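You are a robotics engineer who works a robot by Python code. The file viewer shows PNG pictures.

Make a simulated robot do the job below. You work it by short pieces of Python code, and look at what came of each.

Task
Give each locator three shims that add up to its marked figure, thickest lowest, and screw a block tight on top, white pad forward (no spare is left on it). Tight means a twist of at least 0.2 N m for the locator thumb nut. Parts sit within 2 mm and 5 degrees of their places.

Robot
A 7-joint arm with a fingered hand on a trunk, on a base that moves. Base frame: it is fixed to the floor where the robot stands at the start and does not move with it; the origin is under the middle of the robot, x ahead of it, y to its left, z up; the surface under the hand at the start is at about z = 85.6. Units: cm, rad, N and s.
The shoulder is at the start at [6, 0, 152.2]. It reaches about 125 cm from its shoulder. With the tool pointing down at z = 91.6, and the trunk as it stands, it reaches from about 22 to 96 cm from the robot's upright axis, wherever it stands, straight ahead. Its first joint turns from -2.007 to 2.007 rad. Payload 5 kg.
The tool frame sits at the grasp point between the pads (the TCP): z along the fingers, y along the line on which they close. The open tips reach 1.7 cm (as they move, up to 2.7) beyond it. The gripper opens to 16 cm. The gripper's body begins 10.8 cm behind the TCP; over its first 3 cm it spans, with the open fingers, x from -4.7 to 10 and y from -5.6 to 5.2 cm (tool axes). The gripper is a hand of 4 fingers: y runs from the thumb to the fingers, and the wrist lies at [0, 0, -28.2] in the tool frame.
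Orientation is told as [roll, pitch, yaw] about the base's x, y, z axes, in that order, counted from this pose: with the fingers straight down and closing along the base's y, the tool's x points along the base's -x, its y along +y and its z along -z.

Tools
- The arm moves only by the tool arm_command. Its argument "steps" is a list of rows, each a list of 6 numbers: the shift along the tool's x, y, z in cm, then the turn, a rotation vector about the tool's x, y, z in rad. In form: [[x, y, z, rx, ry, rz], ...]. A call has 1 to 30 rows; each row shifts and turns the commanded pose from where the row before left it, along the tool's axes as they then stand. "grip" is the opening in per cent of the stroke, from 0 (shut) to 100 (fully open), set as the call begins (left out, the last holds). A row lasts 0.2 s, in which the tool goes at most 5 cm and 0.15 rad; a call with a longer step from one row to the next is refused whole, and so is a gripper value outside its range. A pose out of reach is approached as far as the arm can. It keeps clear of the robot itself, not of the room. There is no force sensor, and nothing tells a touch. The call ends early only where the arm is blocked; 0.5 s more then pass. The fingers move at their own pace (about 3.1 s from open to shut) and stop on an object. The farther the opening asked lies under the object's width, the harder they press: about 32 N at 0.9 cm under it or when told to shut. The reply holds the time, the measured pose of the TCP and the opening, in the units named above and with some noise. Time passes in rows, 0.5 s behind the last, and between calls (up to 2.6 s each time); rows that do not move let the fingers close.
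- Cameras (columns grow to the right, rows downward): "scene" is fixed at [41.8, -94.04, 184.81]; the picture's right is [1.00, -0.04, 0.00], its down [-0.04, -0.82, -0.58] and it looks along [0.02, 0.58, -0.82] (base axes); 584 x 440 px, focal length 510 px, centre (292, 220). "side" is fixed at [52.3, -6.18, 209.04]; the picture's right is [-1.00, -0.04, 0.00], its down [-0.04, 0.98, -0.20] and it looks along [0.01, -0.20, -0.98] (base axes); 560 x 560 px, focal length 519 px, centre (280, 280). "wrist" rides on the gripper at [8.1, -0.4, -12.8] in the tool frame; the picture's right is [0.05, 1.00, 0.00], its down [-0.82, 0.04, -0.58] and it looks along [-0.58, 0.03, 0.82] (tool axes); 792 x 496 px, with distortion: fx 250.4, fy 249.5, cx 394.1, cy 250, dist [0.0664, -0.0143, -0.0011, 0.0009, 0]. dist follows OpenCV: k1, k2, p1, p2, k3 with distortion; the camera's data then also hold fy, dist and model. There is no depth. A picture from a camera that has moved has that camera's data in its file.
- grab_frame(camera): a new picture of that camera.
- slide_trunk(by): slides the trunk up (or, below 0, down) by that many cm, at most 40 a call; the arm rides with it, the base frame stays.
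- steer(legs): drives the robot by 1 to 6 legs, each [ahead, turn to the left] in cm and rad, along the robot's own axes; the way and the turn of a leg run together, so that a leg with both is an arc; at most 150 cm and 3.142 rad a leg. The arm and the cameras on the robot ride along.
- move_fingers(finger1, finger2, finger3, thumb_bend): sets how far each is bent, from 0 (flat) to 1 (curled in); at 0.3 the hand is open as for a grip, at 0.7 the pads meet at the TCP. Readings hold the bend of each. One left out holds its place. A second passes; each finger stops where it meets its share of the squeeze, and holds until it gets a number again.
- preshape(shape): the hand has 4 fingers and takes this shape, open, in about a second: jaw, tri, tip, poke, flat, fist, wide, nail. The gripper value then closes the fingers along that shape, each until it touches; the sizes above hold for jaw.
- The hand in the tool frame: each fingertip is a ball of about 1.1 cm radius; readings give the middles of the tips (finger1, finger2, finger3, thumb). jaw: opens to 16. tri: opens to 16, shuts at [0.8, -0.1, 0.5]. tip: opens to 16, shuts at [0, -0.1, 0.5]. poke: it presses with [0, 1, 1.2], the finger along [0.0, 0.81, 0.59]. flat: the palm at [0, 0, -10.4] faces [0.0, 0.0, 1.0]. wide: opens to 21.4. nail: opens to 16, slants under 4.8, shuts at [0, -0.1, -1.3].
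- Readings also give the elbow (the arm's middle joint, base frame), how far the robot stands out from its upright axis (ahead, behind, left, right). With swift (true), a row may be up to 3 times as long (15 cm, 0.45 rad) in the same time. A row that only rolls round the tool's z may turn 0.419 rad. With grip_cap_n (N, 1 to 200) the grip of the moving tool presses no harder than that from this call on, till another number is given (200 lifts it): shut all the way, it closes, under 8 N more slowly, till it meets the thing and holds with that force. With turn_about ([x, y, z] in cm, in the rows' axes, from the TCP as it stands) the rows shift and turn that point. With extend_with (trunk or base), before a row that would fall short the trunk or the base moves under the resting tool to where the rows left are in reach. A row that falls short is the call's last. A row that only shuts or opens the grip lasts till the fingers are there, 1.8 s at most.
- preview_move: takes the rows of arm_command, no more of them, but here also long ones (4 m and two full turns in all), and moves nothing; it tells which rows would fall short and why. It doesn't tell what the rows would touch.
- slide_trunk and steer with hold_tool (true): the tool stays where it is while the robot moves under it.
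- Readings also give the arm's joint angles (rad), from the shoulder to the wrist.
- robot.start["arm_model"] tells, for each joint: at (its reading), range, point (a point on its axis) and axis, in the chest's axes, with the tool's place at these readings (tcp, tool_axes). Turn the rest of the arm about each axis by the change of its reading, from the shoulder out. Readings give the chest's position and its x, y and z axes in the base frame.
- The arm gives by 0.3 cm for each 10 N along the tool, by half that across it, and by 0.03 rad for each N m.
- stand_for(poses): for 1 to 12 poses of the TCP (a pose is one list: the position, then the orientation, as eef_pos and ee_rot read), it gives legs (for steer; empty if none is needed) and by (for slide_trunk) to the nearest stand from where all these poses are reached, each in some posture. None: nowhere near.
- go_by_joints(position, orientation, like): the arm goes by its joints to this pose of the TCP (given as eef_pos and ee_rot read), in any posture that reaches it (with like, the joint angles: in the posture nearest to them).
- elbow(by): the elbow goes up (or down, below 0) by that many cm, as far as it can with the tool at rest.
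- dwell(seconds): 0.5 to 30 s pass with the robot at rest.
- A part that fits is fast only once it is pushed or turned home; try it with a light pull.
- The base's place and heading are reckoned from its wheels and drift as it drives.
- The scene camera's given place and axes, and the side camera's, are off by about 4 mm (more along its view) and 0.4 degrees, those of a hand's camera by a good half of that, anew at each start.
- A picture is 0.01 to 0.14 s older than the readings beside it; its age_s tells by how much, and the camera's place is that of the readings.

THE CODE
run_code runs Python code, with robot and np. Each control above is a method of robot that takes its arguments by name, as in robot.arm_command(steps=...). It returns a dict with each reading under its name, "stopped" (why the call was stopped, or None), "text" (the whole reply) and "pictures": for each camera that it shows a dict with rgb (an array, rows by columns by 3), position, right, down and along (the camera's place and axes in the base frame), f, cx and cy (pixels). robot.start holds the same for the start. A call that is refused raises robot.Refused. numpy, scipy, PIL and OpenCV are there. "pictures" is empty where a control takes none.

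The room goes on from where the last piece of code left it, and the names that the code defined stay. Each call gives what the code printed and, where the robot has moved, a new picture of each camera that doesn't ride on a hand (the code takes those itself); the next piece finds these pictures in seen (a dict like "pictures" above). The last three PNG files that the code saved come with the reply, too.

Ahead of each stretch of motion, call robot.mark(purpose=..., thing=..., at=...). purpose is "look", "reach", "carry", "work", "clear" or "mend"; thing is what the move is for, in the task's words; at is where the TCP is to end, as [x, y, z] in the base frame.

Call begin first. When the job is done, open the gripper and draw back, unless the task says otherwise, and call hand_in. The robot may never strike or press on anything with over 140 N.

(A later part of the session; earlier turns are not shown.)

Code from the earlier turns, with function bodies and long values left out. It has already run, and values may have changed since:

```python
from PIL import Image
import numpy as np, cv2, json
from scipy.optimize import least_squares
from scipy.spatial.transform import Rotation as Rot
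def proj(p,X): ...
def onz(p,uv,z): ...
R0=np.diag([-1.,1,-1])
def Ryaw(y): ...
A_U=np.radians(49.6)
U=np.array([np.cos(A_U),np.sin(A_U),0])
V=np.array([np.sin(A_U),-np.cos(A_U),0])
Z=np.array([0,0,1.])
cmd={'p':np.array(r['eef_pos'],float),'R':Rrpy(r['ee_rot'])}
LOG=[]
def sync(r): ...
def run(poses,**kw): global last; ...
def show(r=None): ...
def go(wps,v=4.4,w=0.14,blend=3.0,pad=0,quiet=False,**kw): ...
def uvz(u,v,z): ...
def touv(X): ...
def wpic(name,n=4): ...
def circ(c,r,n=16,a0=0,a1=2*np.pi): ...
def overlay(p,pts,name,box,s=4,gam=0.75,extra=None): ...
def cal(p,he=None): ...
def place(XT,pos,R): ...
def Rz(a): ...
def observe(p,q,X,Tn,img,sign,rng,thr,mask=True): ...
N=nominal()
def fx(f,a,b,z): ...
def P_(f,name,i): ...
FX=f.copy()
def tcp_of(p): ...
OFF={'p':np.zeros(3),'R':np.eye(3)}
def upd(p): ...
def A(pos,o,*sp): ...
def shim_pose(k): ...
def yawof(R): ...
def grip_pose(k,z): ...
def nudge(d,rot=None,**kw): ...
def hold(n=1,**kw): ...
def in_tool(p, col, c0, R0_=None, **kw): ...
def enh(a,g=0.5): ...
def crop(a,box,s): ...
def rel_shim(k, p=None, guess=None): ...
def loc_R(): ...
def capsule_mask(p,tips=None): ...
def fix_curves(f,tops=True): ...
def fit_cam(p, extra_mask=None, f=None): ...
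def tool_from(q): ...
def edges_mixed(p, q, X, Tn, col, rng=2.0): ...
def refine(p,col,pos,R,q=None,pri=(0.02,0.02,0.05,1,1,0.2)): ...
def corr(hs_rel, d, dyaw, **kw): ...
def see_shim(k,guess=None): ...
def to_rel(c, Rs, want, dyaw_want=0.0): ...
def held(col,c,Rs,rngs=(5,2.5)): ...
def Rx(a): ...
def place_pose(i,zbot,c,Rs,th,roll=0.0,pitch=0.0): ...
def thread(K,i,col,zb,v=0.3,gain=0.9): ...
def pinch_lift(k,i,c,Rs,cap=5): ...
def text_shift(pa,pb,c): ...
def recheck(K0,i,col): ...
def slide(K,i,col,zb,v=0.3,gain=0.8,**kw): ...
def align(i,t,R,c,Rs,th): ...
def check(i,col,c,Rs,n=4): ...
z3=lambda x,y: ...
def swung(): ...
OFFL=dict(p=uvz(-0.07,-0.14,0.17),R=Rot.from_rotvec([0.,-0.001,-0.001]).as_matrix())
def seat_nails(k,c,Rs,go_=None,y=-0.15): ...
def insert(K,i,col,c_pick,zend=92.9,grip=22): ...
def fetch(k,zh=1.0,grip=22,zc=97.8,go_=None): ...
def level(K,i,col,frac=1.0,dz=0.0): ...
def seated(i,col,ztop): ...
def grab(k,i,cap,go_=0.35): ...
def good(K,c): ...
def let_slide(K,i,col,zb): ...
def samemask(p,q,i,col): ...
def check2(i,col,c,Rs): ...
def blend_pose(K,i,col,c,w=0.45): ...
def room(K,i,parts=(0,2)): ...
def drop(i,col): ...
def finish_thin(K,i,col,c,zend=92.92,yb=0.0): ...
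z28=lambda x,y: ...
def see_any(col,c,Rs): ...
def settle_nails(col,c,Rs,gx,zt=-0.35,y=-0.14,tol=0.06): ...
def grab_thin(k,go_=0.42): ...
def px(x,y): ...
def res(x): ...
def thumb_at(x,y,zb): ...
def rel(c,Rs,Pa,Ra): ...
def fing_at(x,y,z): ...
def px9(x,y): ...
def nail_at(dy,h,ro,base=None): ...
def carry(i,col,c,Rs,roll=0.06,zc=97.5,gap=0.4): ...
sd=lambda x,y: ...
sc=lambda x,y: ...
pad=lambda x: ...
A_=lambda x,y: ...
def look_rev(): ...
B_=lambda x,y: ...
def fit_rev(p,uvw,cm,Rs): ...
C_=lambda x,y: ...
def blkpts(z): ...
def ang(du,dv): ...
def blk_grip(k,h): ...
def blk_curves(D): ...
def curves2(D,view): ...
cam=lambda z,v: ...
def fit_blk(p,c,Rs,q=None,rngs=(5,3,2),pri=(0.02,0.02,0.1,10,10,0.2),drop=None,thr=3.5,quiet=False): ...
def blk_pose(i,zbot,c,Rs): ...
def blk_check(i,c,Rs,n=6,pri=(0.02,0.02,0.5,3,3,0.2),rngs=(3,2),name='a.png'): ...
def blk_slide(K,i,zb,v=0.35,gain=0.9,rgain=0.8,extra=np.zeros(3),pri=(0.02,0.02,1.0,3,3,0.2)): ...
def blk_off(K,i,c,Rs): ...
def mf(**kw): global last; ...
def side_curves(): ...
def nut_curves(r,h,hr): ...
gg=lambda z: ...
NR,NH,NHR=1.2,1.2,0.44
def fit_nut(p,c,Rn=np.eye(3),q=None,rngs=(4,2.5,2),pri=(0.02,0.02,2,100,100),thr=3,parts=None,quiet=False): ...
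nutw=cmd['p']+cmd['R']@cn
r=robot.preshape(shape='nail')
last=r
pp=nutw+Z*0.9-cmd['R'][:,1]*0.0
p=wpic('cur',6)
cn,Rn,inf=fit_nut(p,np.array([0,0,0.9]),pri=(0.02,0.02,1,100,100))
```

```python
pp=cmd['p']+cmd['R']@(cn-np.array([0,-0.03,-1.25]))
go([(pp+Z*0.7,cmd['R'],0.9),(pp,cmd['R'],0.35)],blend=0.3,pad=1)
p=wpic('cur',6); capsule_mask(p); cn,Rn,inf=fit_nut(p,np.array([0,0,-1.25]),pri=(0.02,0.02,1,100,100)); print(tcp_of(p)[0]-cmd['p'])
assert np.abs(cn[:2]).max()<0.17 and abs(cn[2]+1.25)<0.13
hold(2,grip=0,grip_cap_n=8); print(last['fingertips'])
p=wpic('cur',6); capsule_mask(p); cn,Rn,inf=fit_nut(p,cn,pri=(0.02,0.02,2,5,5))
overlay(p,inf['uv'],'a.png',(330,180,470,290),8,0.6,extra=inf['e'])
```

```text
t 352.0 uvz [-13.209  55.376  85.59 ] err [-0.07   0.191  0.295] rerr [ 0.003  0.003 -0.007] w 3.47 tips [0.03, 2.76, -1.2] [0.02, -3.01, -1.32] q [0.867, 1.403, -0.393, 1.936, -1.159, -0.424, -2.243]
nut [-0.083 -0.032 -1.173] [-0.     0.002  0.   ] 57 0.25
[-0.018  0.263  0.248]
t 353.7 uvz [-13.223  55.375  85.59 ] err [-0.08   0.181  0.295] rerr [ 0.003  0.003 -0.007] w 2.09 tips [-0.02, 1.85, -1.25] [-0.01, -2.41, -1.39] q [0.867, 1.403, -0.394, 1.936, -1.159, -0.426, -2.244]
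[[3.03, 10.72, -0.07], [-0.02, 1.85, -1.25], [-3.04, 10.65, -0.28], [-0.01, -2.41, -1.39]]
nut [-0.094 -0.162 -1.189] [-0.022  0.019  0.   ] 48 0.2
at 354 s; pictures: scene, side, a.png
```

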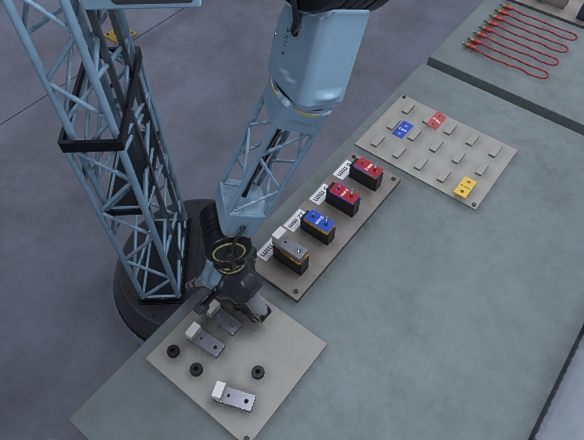

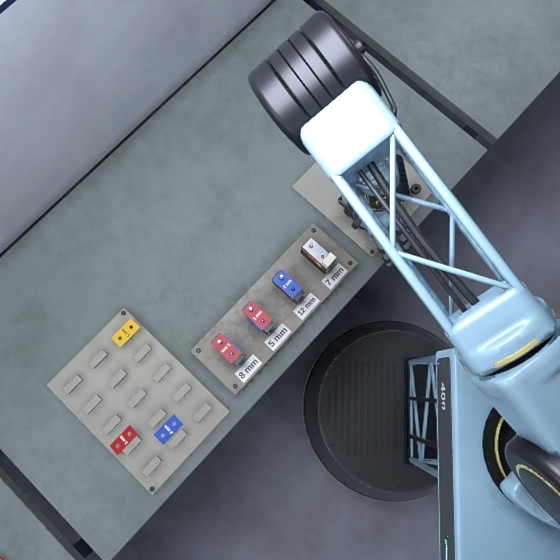

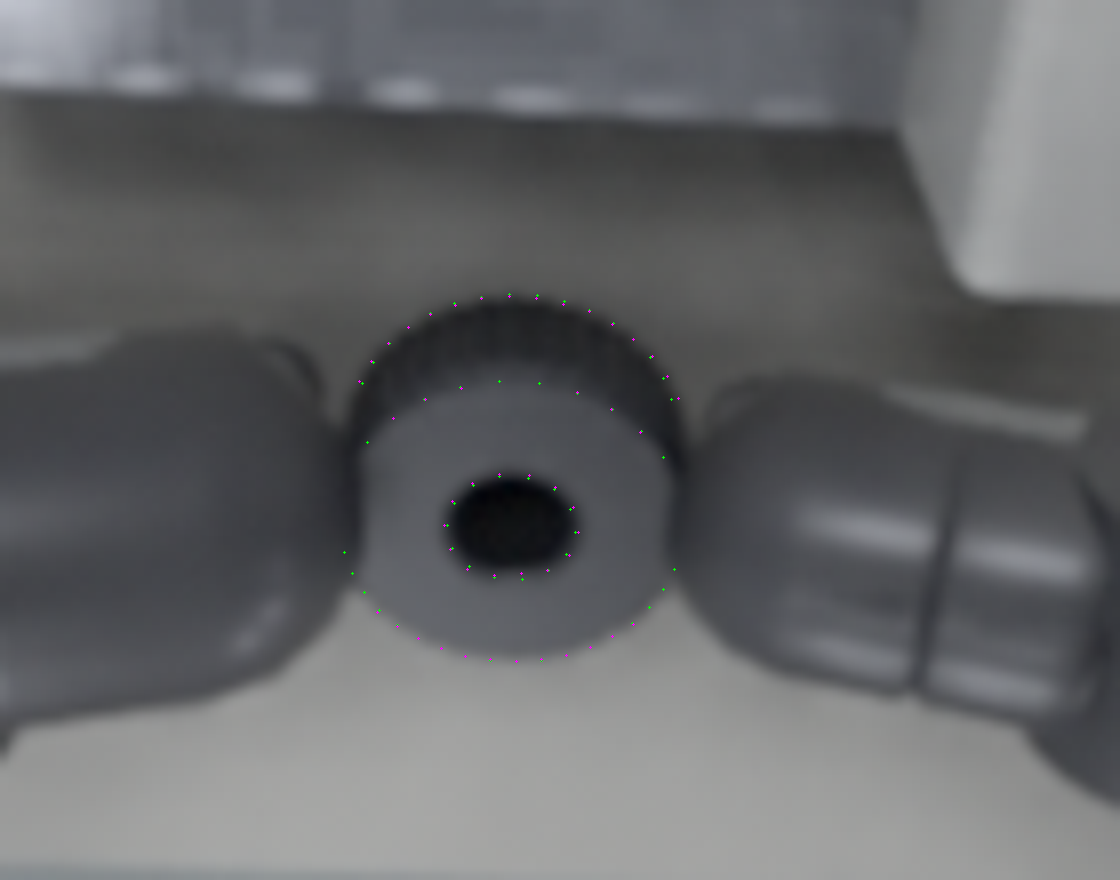

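```python
robot.mark(purpose='carry',thing='thumb nut',at=[*fx(FX,0,0,94.9).round(1)])
cn0=cn.copy(); nudge(Z*1.6,v=0.55); print(last['fingertips'])
p=wpic('cur',8); capsule_mask(p); cn,Rn,inf=fit_nut(p,cn,Rn,pri=(0.02,0.02,1,2,2))
overlay(p,inf['uv'],'a.png',(330,180,470,290),8,0.6,extra=inf['e']); pN=p
```

```text
t 354.9 uvz [-13.208  55.362  87.18 ] err [-0.08   0.201  0.285] rerr [ 0.003  0.003 -0.007] w 2.09 tips [-0.02, 1.85, -1.25] [-0.01, -2.41, -1.39] q [0.864, 1.374, -0.4, 1.962, -1.175, -0.426, -2.238]
[[3.04, 9.56, 0.4], [-0.02, 1.85, -1.25], [-3.03, 9.43, 0.48], [-0.01, -2.41, -1.39]]
nut [-0.111 -0.173 -1.163] [-0.036  0.033  0.   ] 49 0.22
at 355 s; pictures: scene, side, a.png
```

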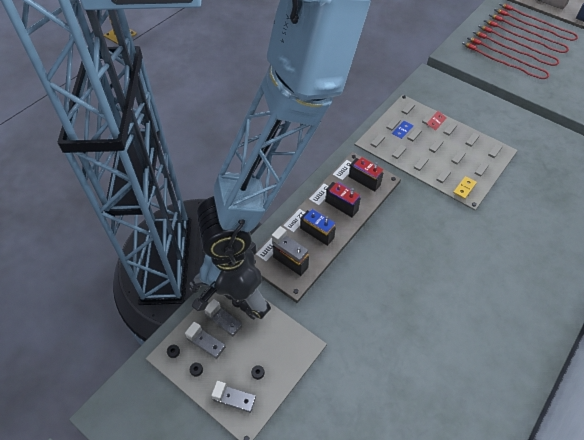

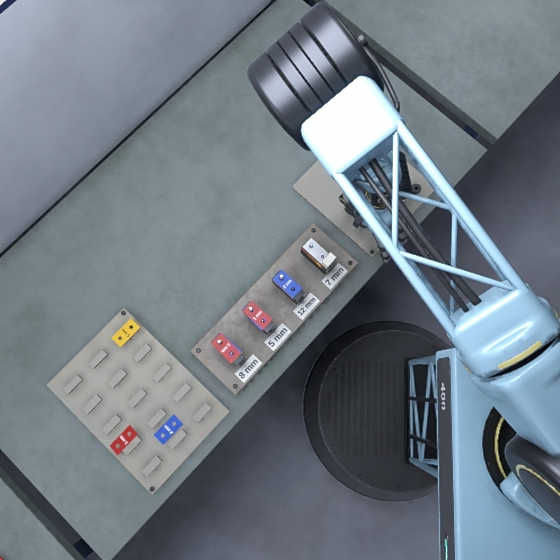

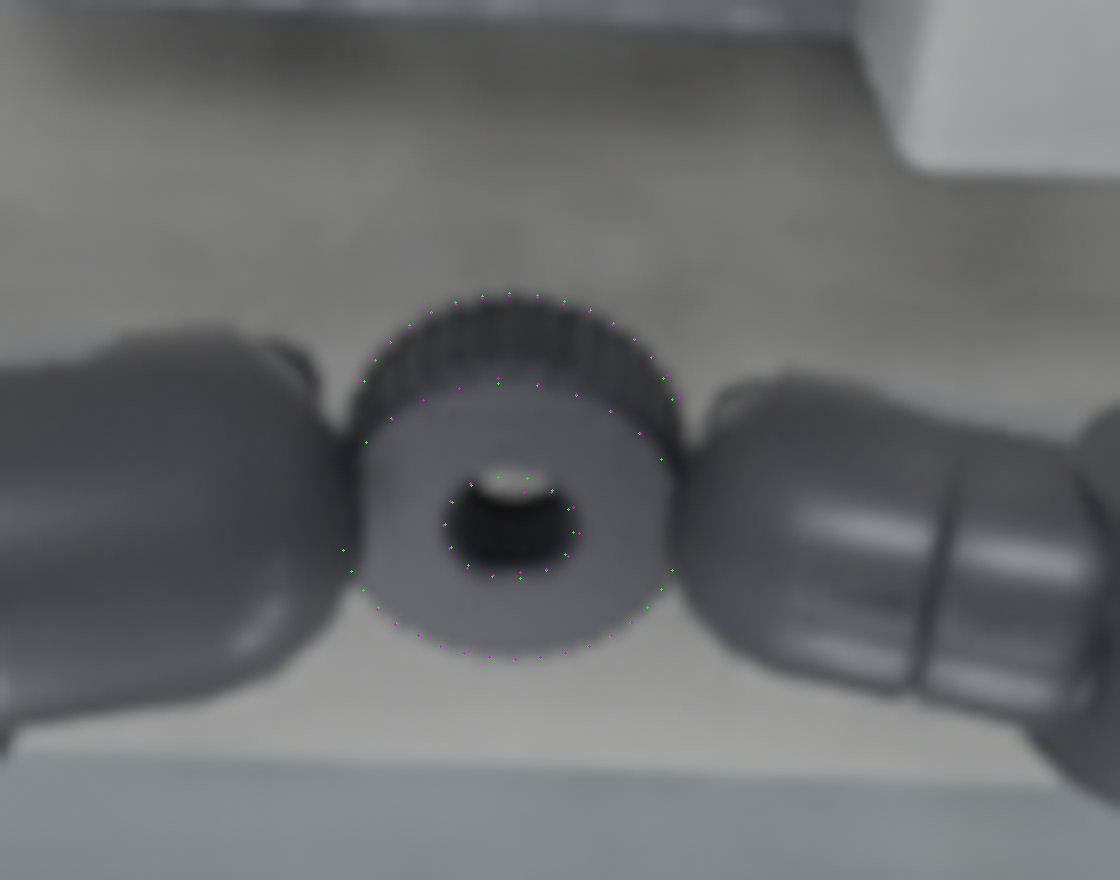

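```python
mf(finger1=0,finger3=0)
cn=np.array([-0.10,-0.165,-1.18]); Rn=Rot.from_rotvec([-0.02,0.015,0]).as_matrix()
Y0=yawof(loc_R()); OFF.update(dict(p=U*0.04-V*0.15+Z*0.27,R=OFFL['R']))
def nut_pose(i,zbot,cn,Rn,yaw):
    Rt=Ryaw(yaw)@Rn.T; return fx(FX,10*i,0,zbot)-Rt@(cn+Rn@np.array([0,0,NH])),Rt
pp,Rt=nut_pose(0,94.97+0.4,cn,Rn,Y0+0.84); s=touv(cmd['p'])
go([A(uvz(s[0]+0.5,s[1]+0.3,92),A_U-0.1,2.0),A(uvz(-6,59,97.3),0.4),A(pp+Z*1.6-U*0.5,Rt),A(pp,Rt,0.8)],v=3.0,blend=3,pad=1)
def nut_check(i,cn,Rn,n=6,name='a.png',pri=(0.02,0.02,2,3,3),fit=True):
    p=wpic('cur',n); capsule_mask(p); q,i2=fit_cam(p); t,R=tool_from(q); inf=dict(uv=None,e=None)
    if fit:
        c2,R2,inf=fit_nut(p,cn,Rn,pri=pri,rngs=(3,2))
        hb=t+R@(c2+R2@np.array([0,0,NH])); print('  by this fit: bottom z %.2f off'%hb[2],touv(fx(FX,10*i,0,hb[2])-hb)[:2])
    hb=t+R@(cn+Rn@np.array([0,0,NH])); ds=fx(FX,10*i,0,hb[2])-hb
    print('cam',i2['n'],round(i2['res'],2),'off',touv(t-cmd['p']),'| nut bottom z %.2f off'%hb[2],touv(ds)[:2],'tilt',touv(-R@Rn[:,2])[:2])
    overlay(p,inf['uv'],name,(320,170,480,300),7,0.6,extra=proj(q,circ(fx(FX,10*i,0,94.97),0.3,12)[0]))
    return dict(p=p,q=q,t=t,R=R,hb=hb,ds=ds,i2=i2)
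K=nut_check(0,cn,Rn); overlay(K['p'],K['i2']['uv'],'b.png',(0,0,792,400),1.6,0.7)
```

```text
t 355.9 uvz [-13.208  55.362  87.16 ] err [-0.08   0.201  0.265] rerr [ 0.003  0.003 -0.007] w 12.23 tips [-0.02, 1.85, -1.25] [-0.01, -2.41, -1.39] q [0.864, 1.374, -0.4, 1.962, -1.175, -0.426, -2.238]
t 358.7 uvz [ 1.459 59.806 95.36 ] err [-0.217  0.154  0.244] rerr [0.003 0.004 0.   ] w 12.5 tips [-0.02, 1.85, -1.25] [-0.01, -2.41, -1.39] q [0.733, 1.143, -0.209, 2.129, -0.929, -0.236, -1.602]
nut [-0.137 -0.155 -1.133] [-0.017  0.055  0.   ] 46 0.21
  by this fit: bottom z 95.29 off [-0.1    0.089]
cam 41 0.07 off [ 0.144 -0.228  0.24 ] | nut bottom z 95.34 off [-0.104  0.078] tilt [0.001 0.006]
at 359 s; pictures: scene, side, a.png, b.png
```

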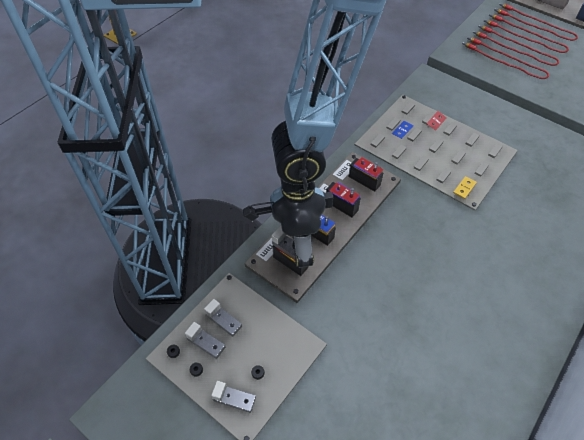

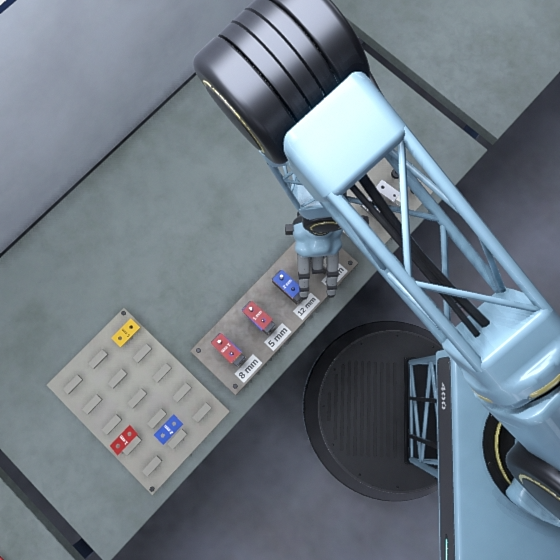

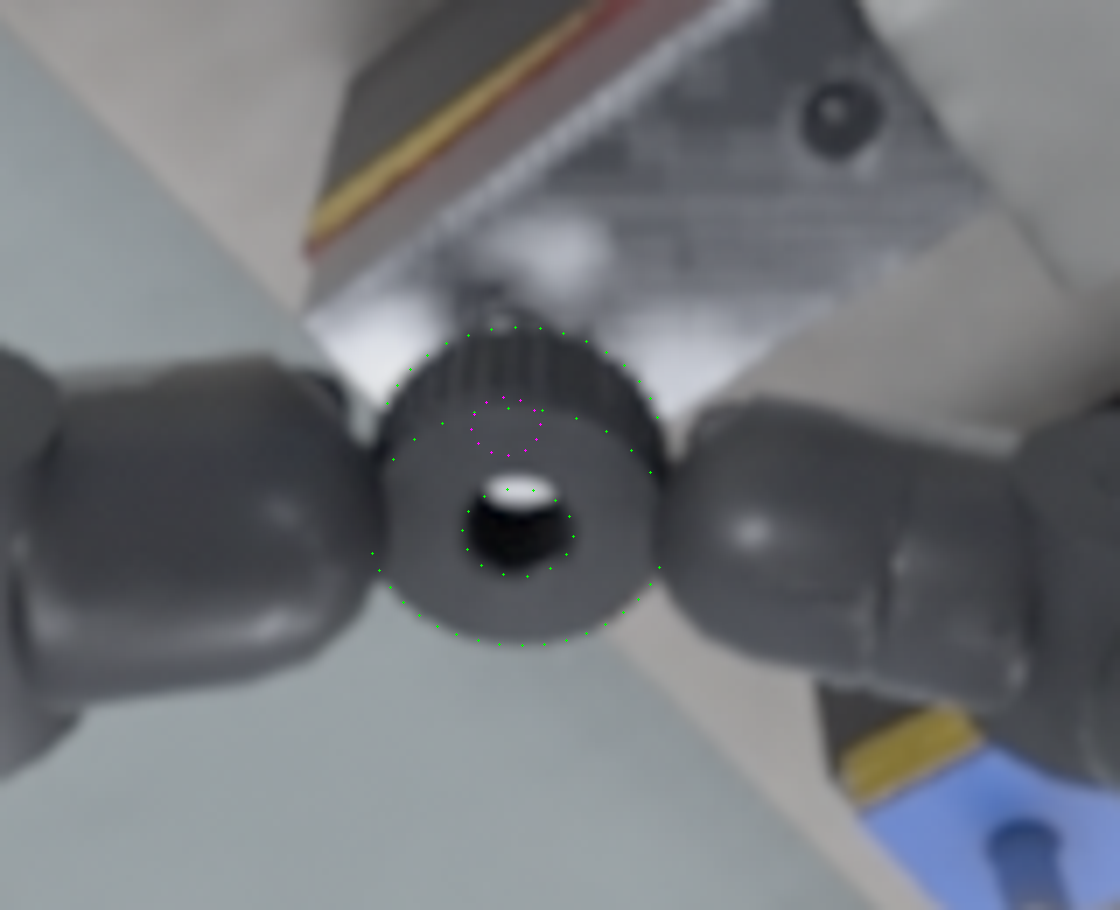

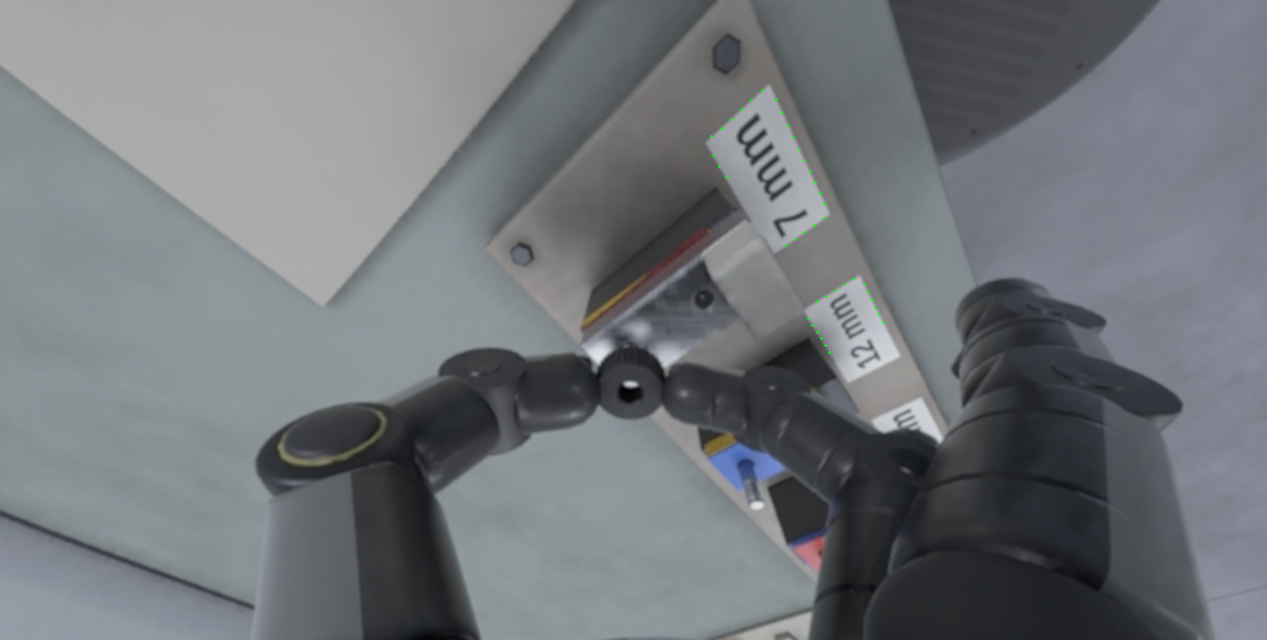

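```python
q=K['q']; p=K['p']
X=np.vstack([circ(fx(FX,10,0,94.97),0.3,12)[0],circ(fx(FX,0,-3.6,93.56),0.356,12)[0],circ(fx(FX,0,0,93.56),0.45,12)[0],circ(fx(FX,10,0,92.2),0.45,12)[0],[fx(FX,-1.5,1.4,93.56),fx(FX,1.5,-4.43,93.56),fx(FX,0,-3.6,93.33)]])
a=overlay(p,proj(q,X),None,(355,165,465,235),9,0.6); b=overlay(p,proj(q,X),None,(450,275,490,325),12.6,0.6)
Image.fromarray(np.hstack([a,b[:630]])).save('a.png')
```

```text
at 359 s; pictures: a.png
```

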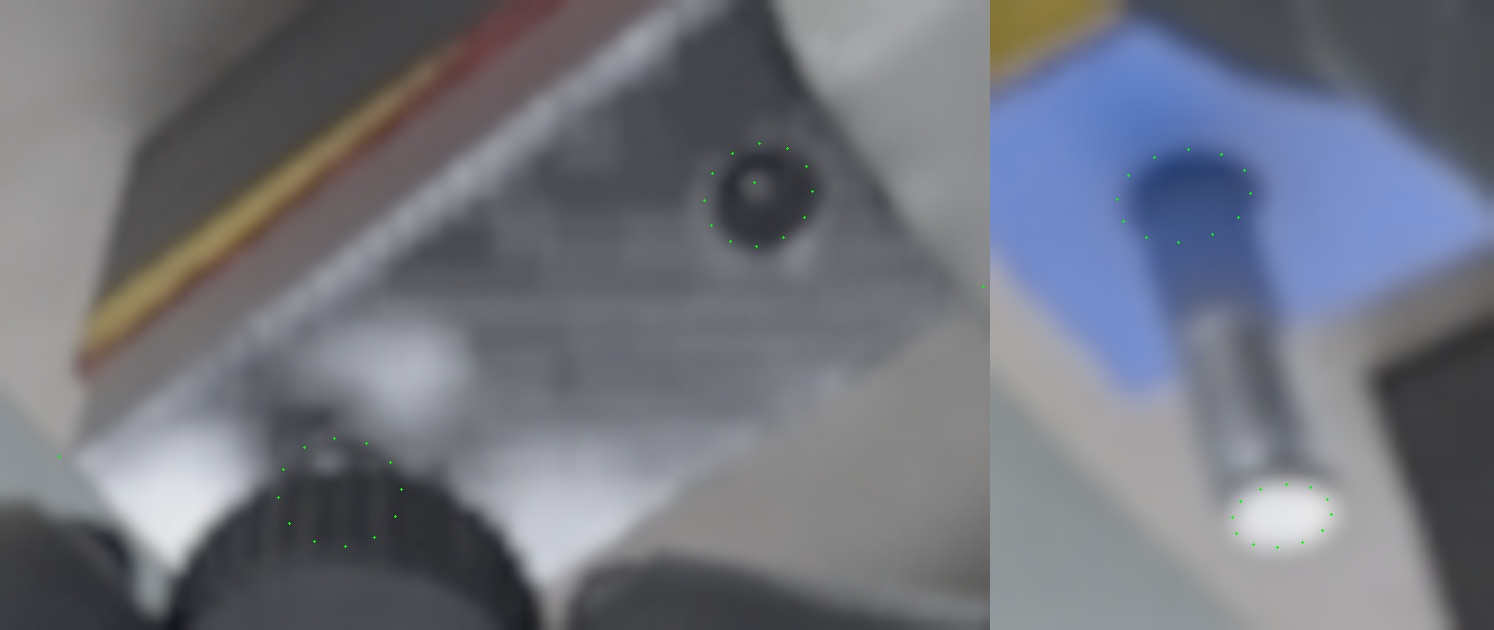

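```python
def nut_slide(K,i,zb,cn,Rn,v=0.25,gain=0.9,**kw):
    d=K['ds']*gain; d[2]=0; p1=cmd['p']+d; dz=zb-K['hb'][2]; n=max(1,int(np.ceil(abs(dz)/v)))
    ps=([(p1,cmd['R'])] if np.linalg.norm(d)>0.06 else [])+[(p1+Z*dz*(j+1)/n,cmd['R']) for j in range(n)]
    run(ps+[ps[-1]]); show(); return nut_check(i,cn,Rn,**kw)
K=nut_slide(K,0,94.65,cn,Rn,v=0.2,gain=0.85)
```

```text
t 360.0 uvz [ 1.442 60.017 94.76 ] err [-0.06   0.115  0.334] rerr [0.003 0.004 0.   ] w 12.5 tips [-0.02, 1.85, -1.25] [-0.01, -2.41, -1.39] q [0.735, 1.157, -0.209, 2.117, -0.929, -0.239, -1.602]
nut [-0.119 -0.159 -1.146] [-0.025  0.016 -0.   ] 49 0.18
  by this fit: bottom z 94.66 off [ 0.022 -0.046]
cam 37 0.08 off [ 0.085 -0.174  0.281] | nut bottom z 94.69 off [ 0.043 -0.042] tilt [-0.     0.004]
at 360 s; pictures: scene, side, a.png
```

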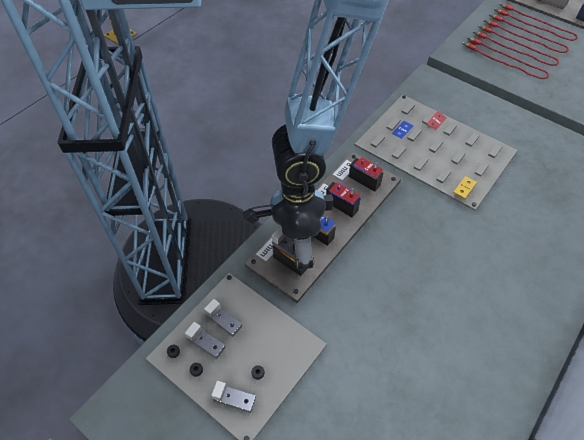

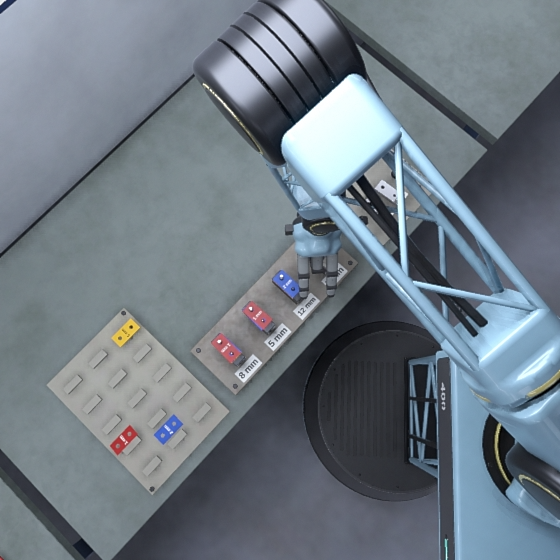

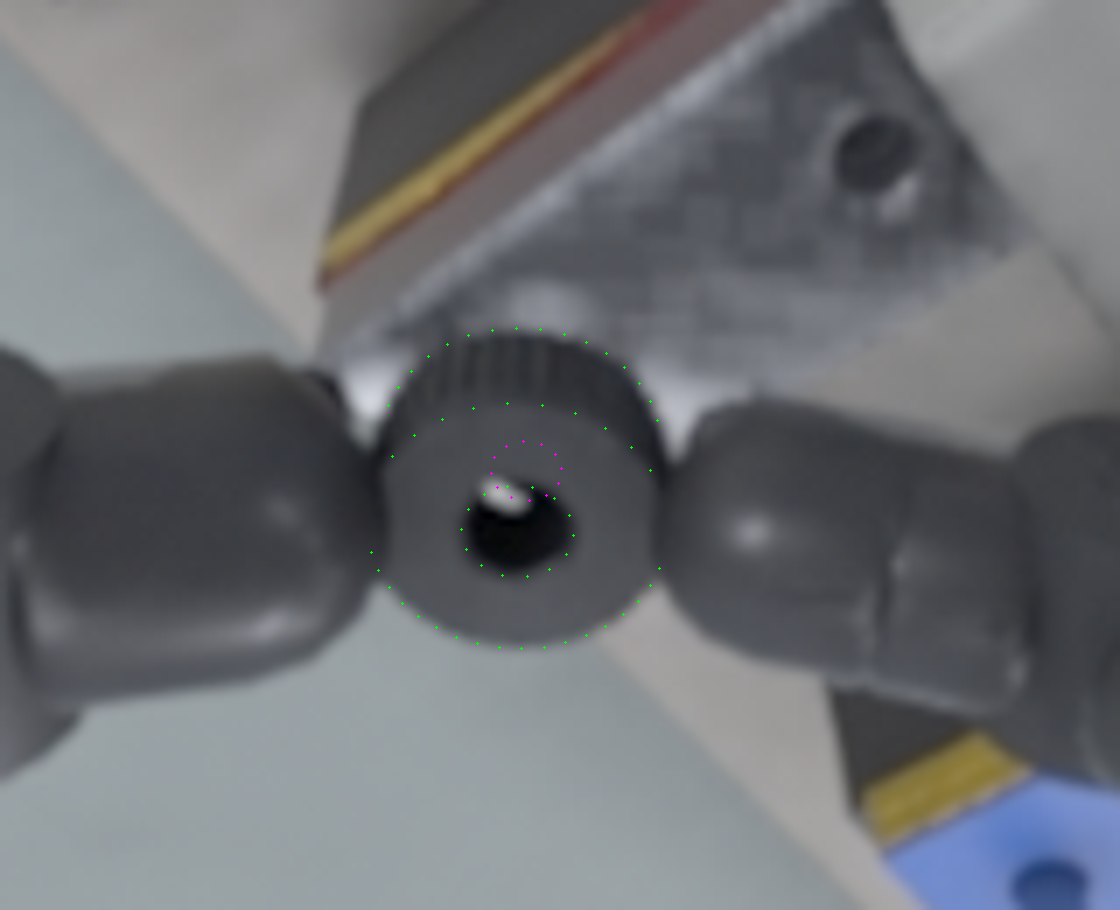

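```python
K=nut_slide(K,0,94.2,cn,Rn,v=0.2,gain=0.7)
```

```text
t 361.2 uvz [ 1.497 59.865 94.18 ] err [-0.138  0.213  0.245] rerr [0.003 0.004 0.   ] w 12.92 tips [-0.04, 1.89, -1.28] [-0.03, -2.41, -1.52] q [0.728, 1.169, -0.216, 2.112, -0.92, -0.248, -1.604]
nut [-0.075 -0.178 -1.21 ] [-0.063  0.02  -0.   ] 41 0.23
  by this fit: bottom z 94.25 off [0.037 0.045]
cam 40 0.08 off [ 0.058 -0.183  0.301] | nut bottom z 94.22 off [ 0.04  -0.004] tilt [0.001 0.005]
at 361 s; pictures: scene, side, a.png
```

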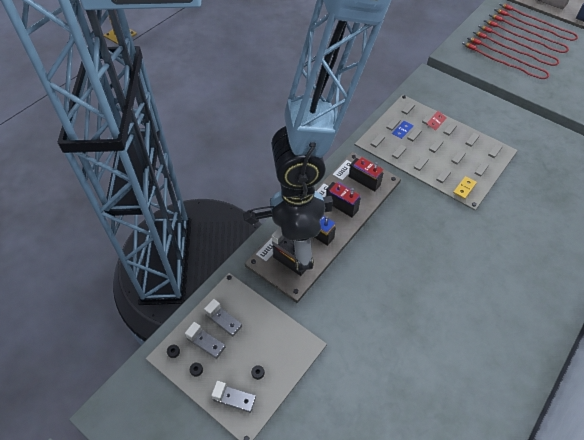

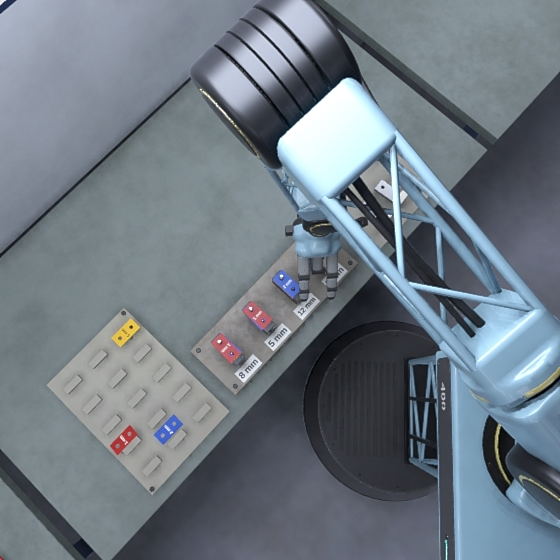

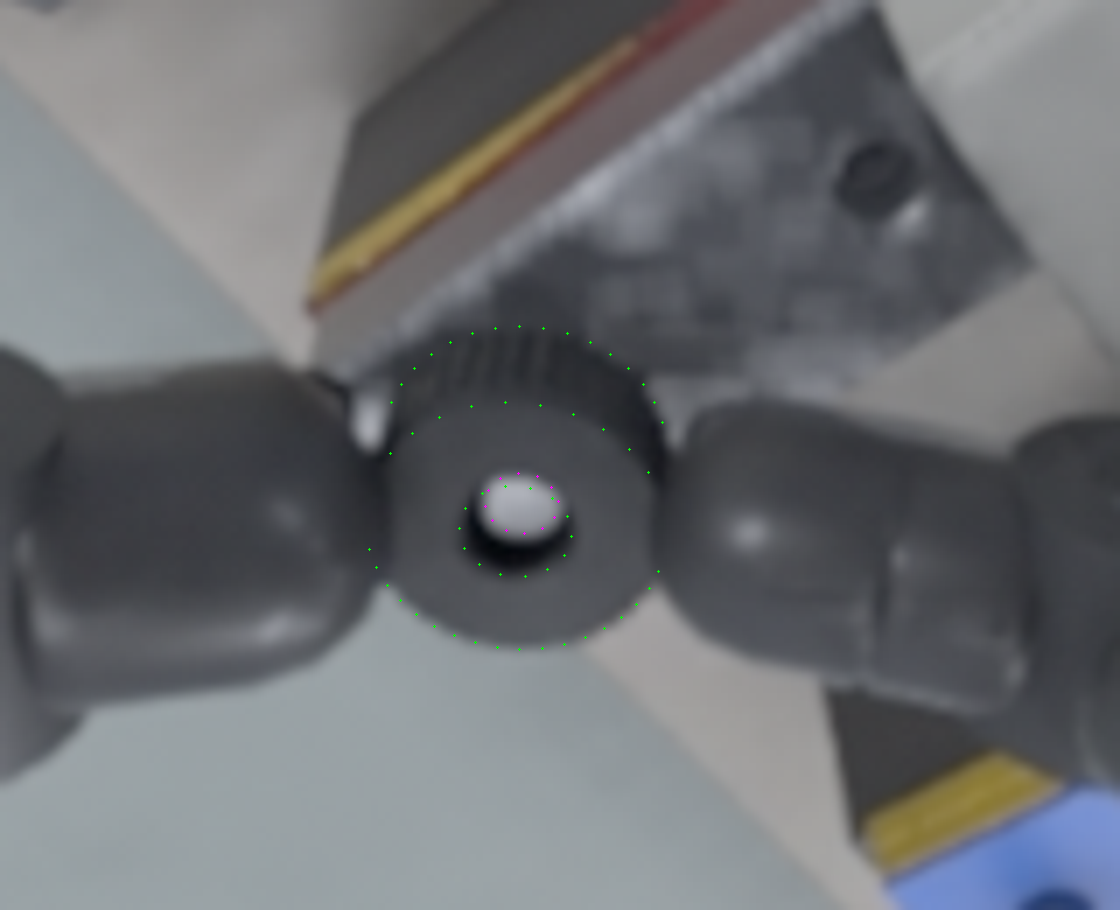

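```python
K=nut_slide(K,0,93.8,cn,Rn,v=0.2,gain=0.7)
```

```text
t 362.2 uvz [ 1.406 60.021 94.06 ] err [-0.094  0.02   0.545] rerr [-0.001  0.003 -0.002] w 13.22 tips [0.03, 2.02, -1.15] [-0.1, -2.23, -1.53] q [0.724, 1.173, -0.218, 2.108, -0.916, -0.251, -1.604]
nut [-0.089 -0.119 -1.251] [-0.042  0.035  0.   ] 36 0.27
  by this fit: bottom z 94.11 off [0.003 0.026]
cam 45 0.07 off [ 0.045 -0.132  0.537] | nut bottom z 94.04 off [ 0.025 -0.053] tilt [0.001 0.003]
at 362 s; pictures: scene, side, a.png
```

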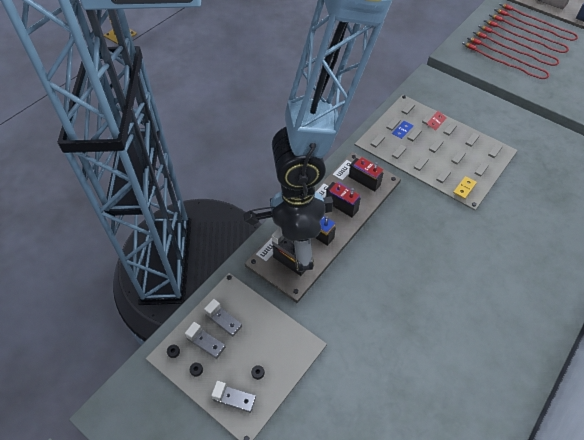

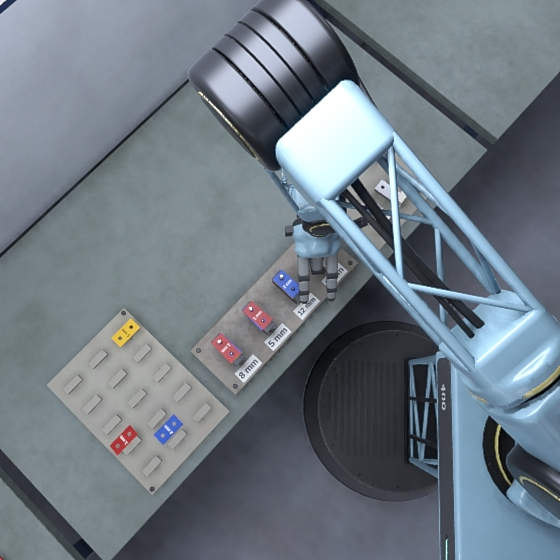

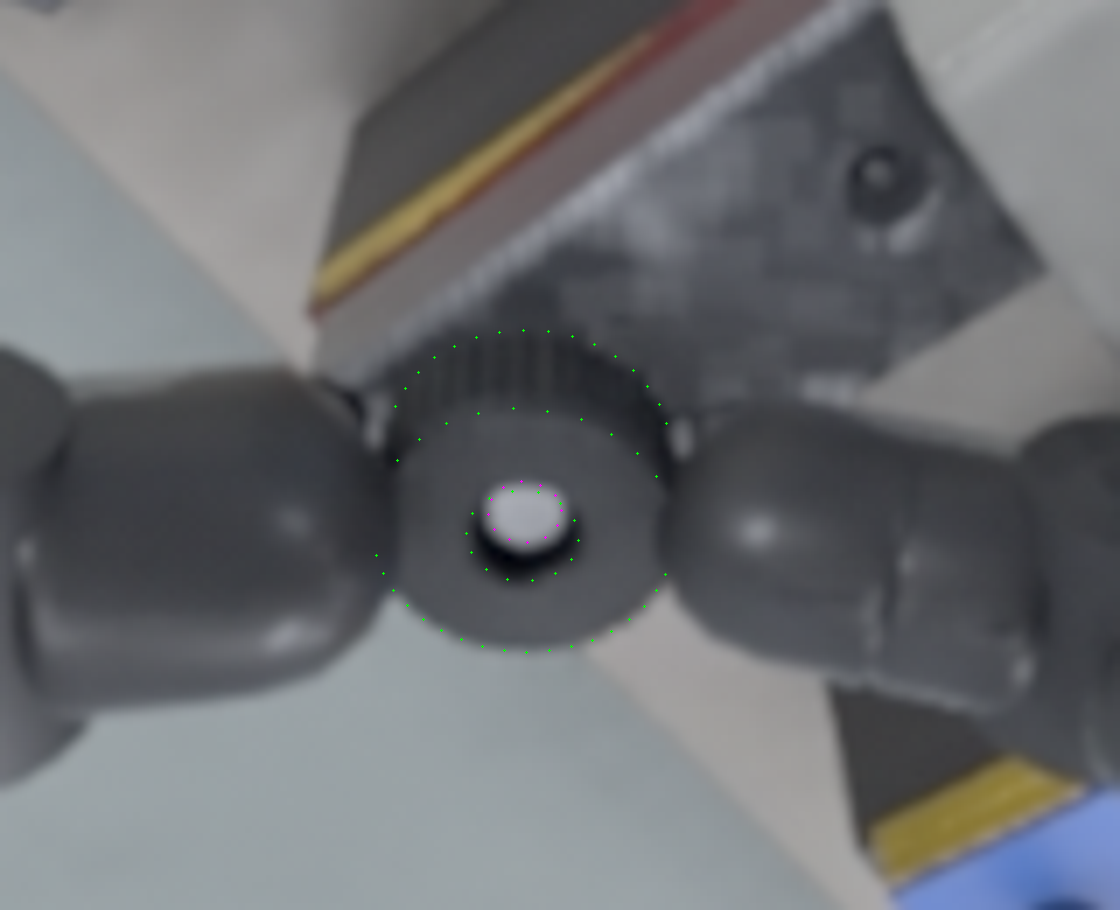

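```python
def roll(a,about=(0,0,0),pre=None,**kw):
    # turn about the tool's z through 'about'; a>0 is clockwise from above
    global last
    n=int(np.ceil(abs(a)/0.415+0.8)); w=np.ones(n); 
    if n>2: w[0]=w[-1]=0.6
    w=w/w.sum()*a; ab=np.array(about,float)
    rows=([list(map(float,pre))+[0,0,0]] if pre is not None else [])+[[0,0,0,0,0,float(x)] for x in w]
    if np.abs(ab).max()>0: kw['turn_about']=[float(x) for x in ab]
    r=robot.arm_command(steps=rows,**kw); last=r; LOG.append({k:v for k,v in r.items() if k!='pictures'})
    if pre is not None: cmd['p']=cmd['p']+cmd['R']@np.array(pre)
    Q=Rz(a); cmd['p']=cmd['p']+cmd['R']@(ab-Q@ab); cmd['R']=cmd['R']@Q
    if r['stopped']: print('STOPPED',r['text']); sync(r)
    show(r); return r
print('axis tilt',touv(cmd['R'][:,2]),touv(K['R'][:,2]))
robot.mark(purpose='work',thing='thumb nut',at=[*fx(FX,0,0,94.0).round(1)])
cn=np.array([-0.09,-0.13,-1.24]); pT=K['p']
r=roll(1.68,about=(-0.09,-0.13,-0.7),pre=(0,0,-0.08))
K=nut_check(0,cn,Rn); print([l for l in last['text'].split('\n') if 'turn about' in l])
```

```text
axis tilt [-0.003  0.024 -1.   ] [-0.003  0.022 -1.   ]
t 363.8 uvz [ 1.639 60.125 94.13 ] err [-0.097  0.153  0.531] rerr [ 0.002  0.006 -0.005] w 13.48 tips [0.03, 2.02, -1.15] [-0.1, -2.23, -1.53] q [0.911, 1.15, -0.026, 2.107, -0.173, -0.138, -0.766]
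nut [-0.14  -0.055 -1.119] [0.014 0.033 0.   ] 35 0.26
  by this fit: bottom z 93.99 off [ 0.06  -0.019]
cam 30 0.08 off [-0.033 -0.211  0.475] | nut bottom z 94.11 off [0.06  0.027] tilt [-0.018 -0.023]
["joints allow a turn about the tool's z of: [5.585, -4.014]"]
at 364 s; pictures: scene, side, a.png
```

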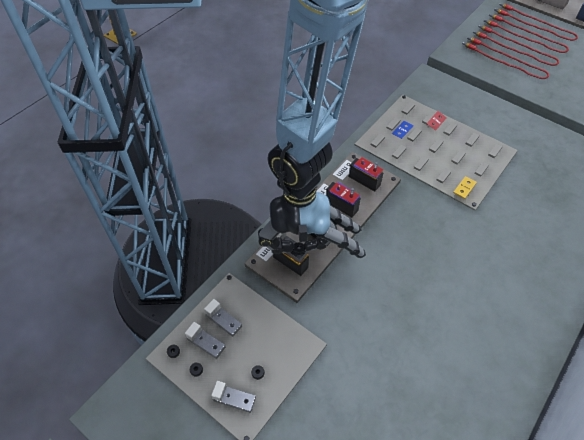

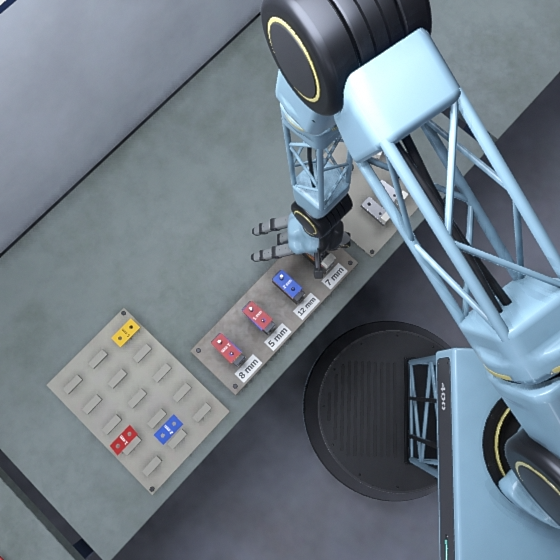

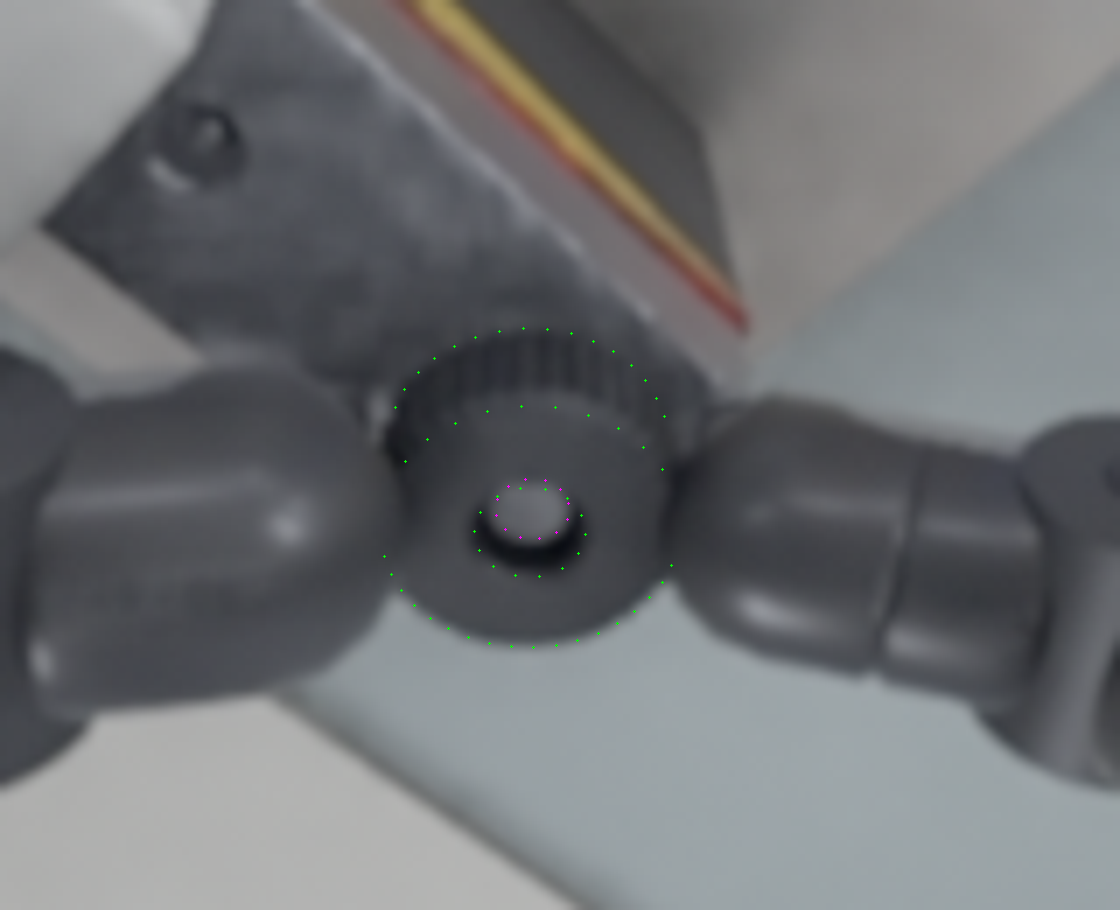

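```python
OFFN=U*0.04-V*0.17+Z*0.29
def axis_at(i,z): return fx(FX,10*i,0,z)-OFFN
yaw_now=yawof(cmd['R']@R0); print(yaw_now)
RV=lambda y:OFFL['R'].T@Ryaw(y)
run([(cmd['p'],cmd['R']),(axis_at(0,95.2),RV(yaw_now+0.05)),(axis_at(0,96.3),RV(yaw_now+0.19))],grip=22,grip_cap_n=12)
YS=1.05; roll(-(YS-(yaw_now+0.19)))
mf(finger1=0,finger3=0,finger2=0.61,thumb_bend=0.61); print(last['fingertips'])
def nut_look(i,zt,name='a.png',n=6):
    p=wpic('cur',n); capsule_mask(p); q,i2=fit_cam(p); t,R=tool_from(q)
    c0=R.T@(fx(FX,10*i,0,zt)-t); c2,R2,inf=fit_nut(p,c0,pri=(0.02,0.02,1,100,100),rngs=(4,2.5,2))
    print('cam',i2['n'],round(i2['res'],2),'off',touv(t-cmd['p']),'stud in tool',c0.round(2),'nut top z',round((t+R@c2)[2],2))
    overlay(p,inf['uv'],name,(320,150,480,280),7,0.6,extra=proj(q,circ(fx(FX,10*i,0,94.97),0.3,12)[0])); return dict(p=p,q=q,t=t,R=R,c=c2,i2=i2)
K=nut_look(0,95.28)
```

```text
-1.5483740375560715
t 367.8 uvz [ 1.498 60.114 96.3  ] err [-0.072  0.127  0.29 ] rerr [0.003 0.004 0.002] w 3.54 tips [-0.03, 2.9, -1.19] [-0.01, -3.1, -1.46] q [0.614, 1.154, -0.335, 2.122, -1.236, -0.323, -2.157]
t 369.1 uvz [ 1.497 60.128 96.3  ] err [-0.062  0.117  0.29 ] rerr [ 0.     0.001 -0.008] w 13.31 tips [-0.02, 2.07, -0.77] [-0.02, -1.84, -0.88] q [0.613, 1.154, -0.333, 2.122, -1.229, -0.321, -2.155]
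[[3.02, 12.59, -1.62], [-0.02, 2.07, -0.77], [-3.02, 12.59, -1.61], [-0.02, -1.84, -0.88]]
nut [ 0.2   -0.028  0.735] [0.001 0.001 0.   ] 27 0.37
cam 22 0.09 off [ 0.082 -0.218  0.308] stud in tool [ 0.05 -0.04  1.04] nut top z 95.58
at 369 s; pictures: scene, side, a.png
```

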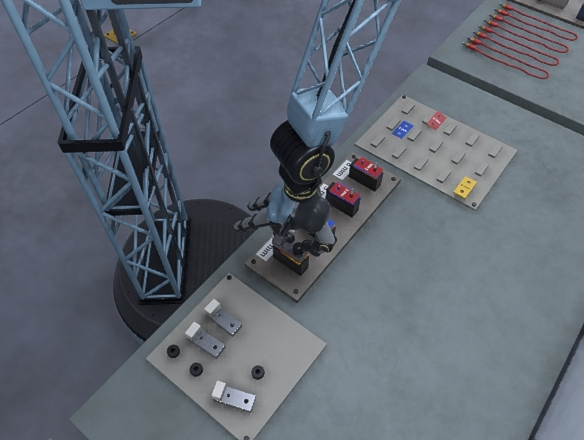

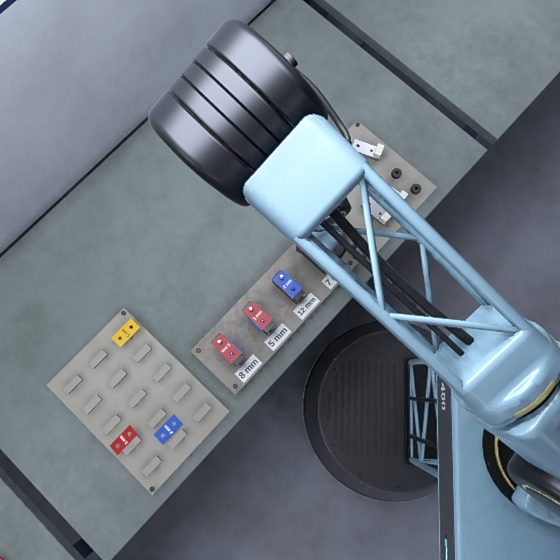

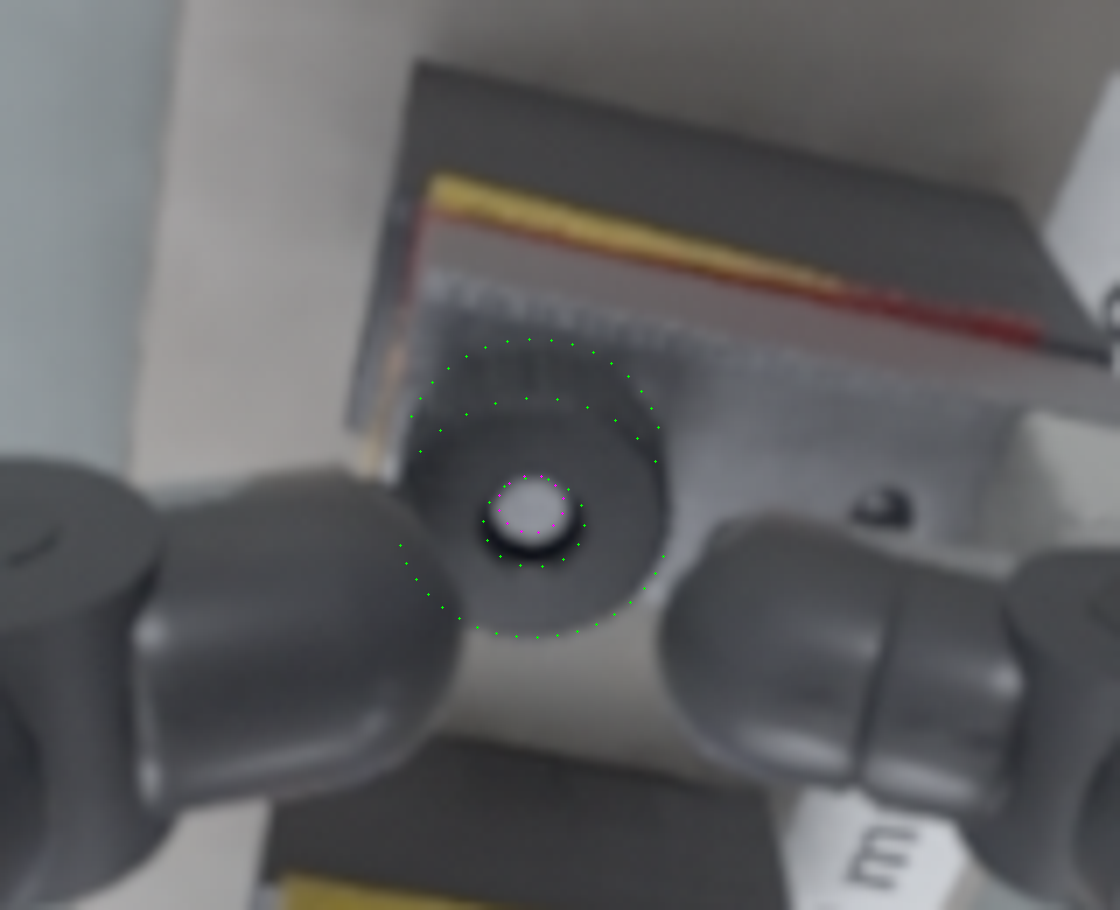

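```python
r=robot.grab_frame(camera='wrist'); print(r['text'][:700]); print(LOG[-2]['bend'],LOG[-1]['bend'])
p=wpic('cur',6); overlay(p,None,'a.png',(220,130,580,380),3.3,0.6)
```

```text
taken
[0.01, 0.66, 0.02, 0.51] [0.0, 0.7, 0.0, 0.61]
at 369 s; pictures: a.png
```

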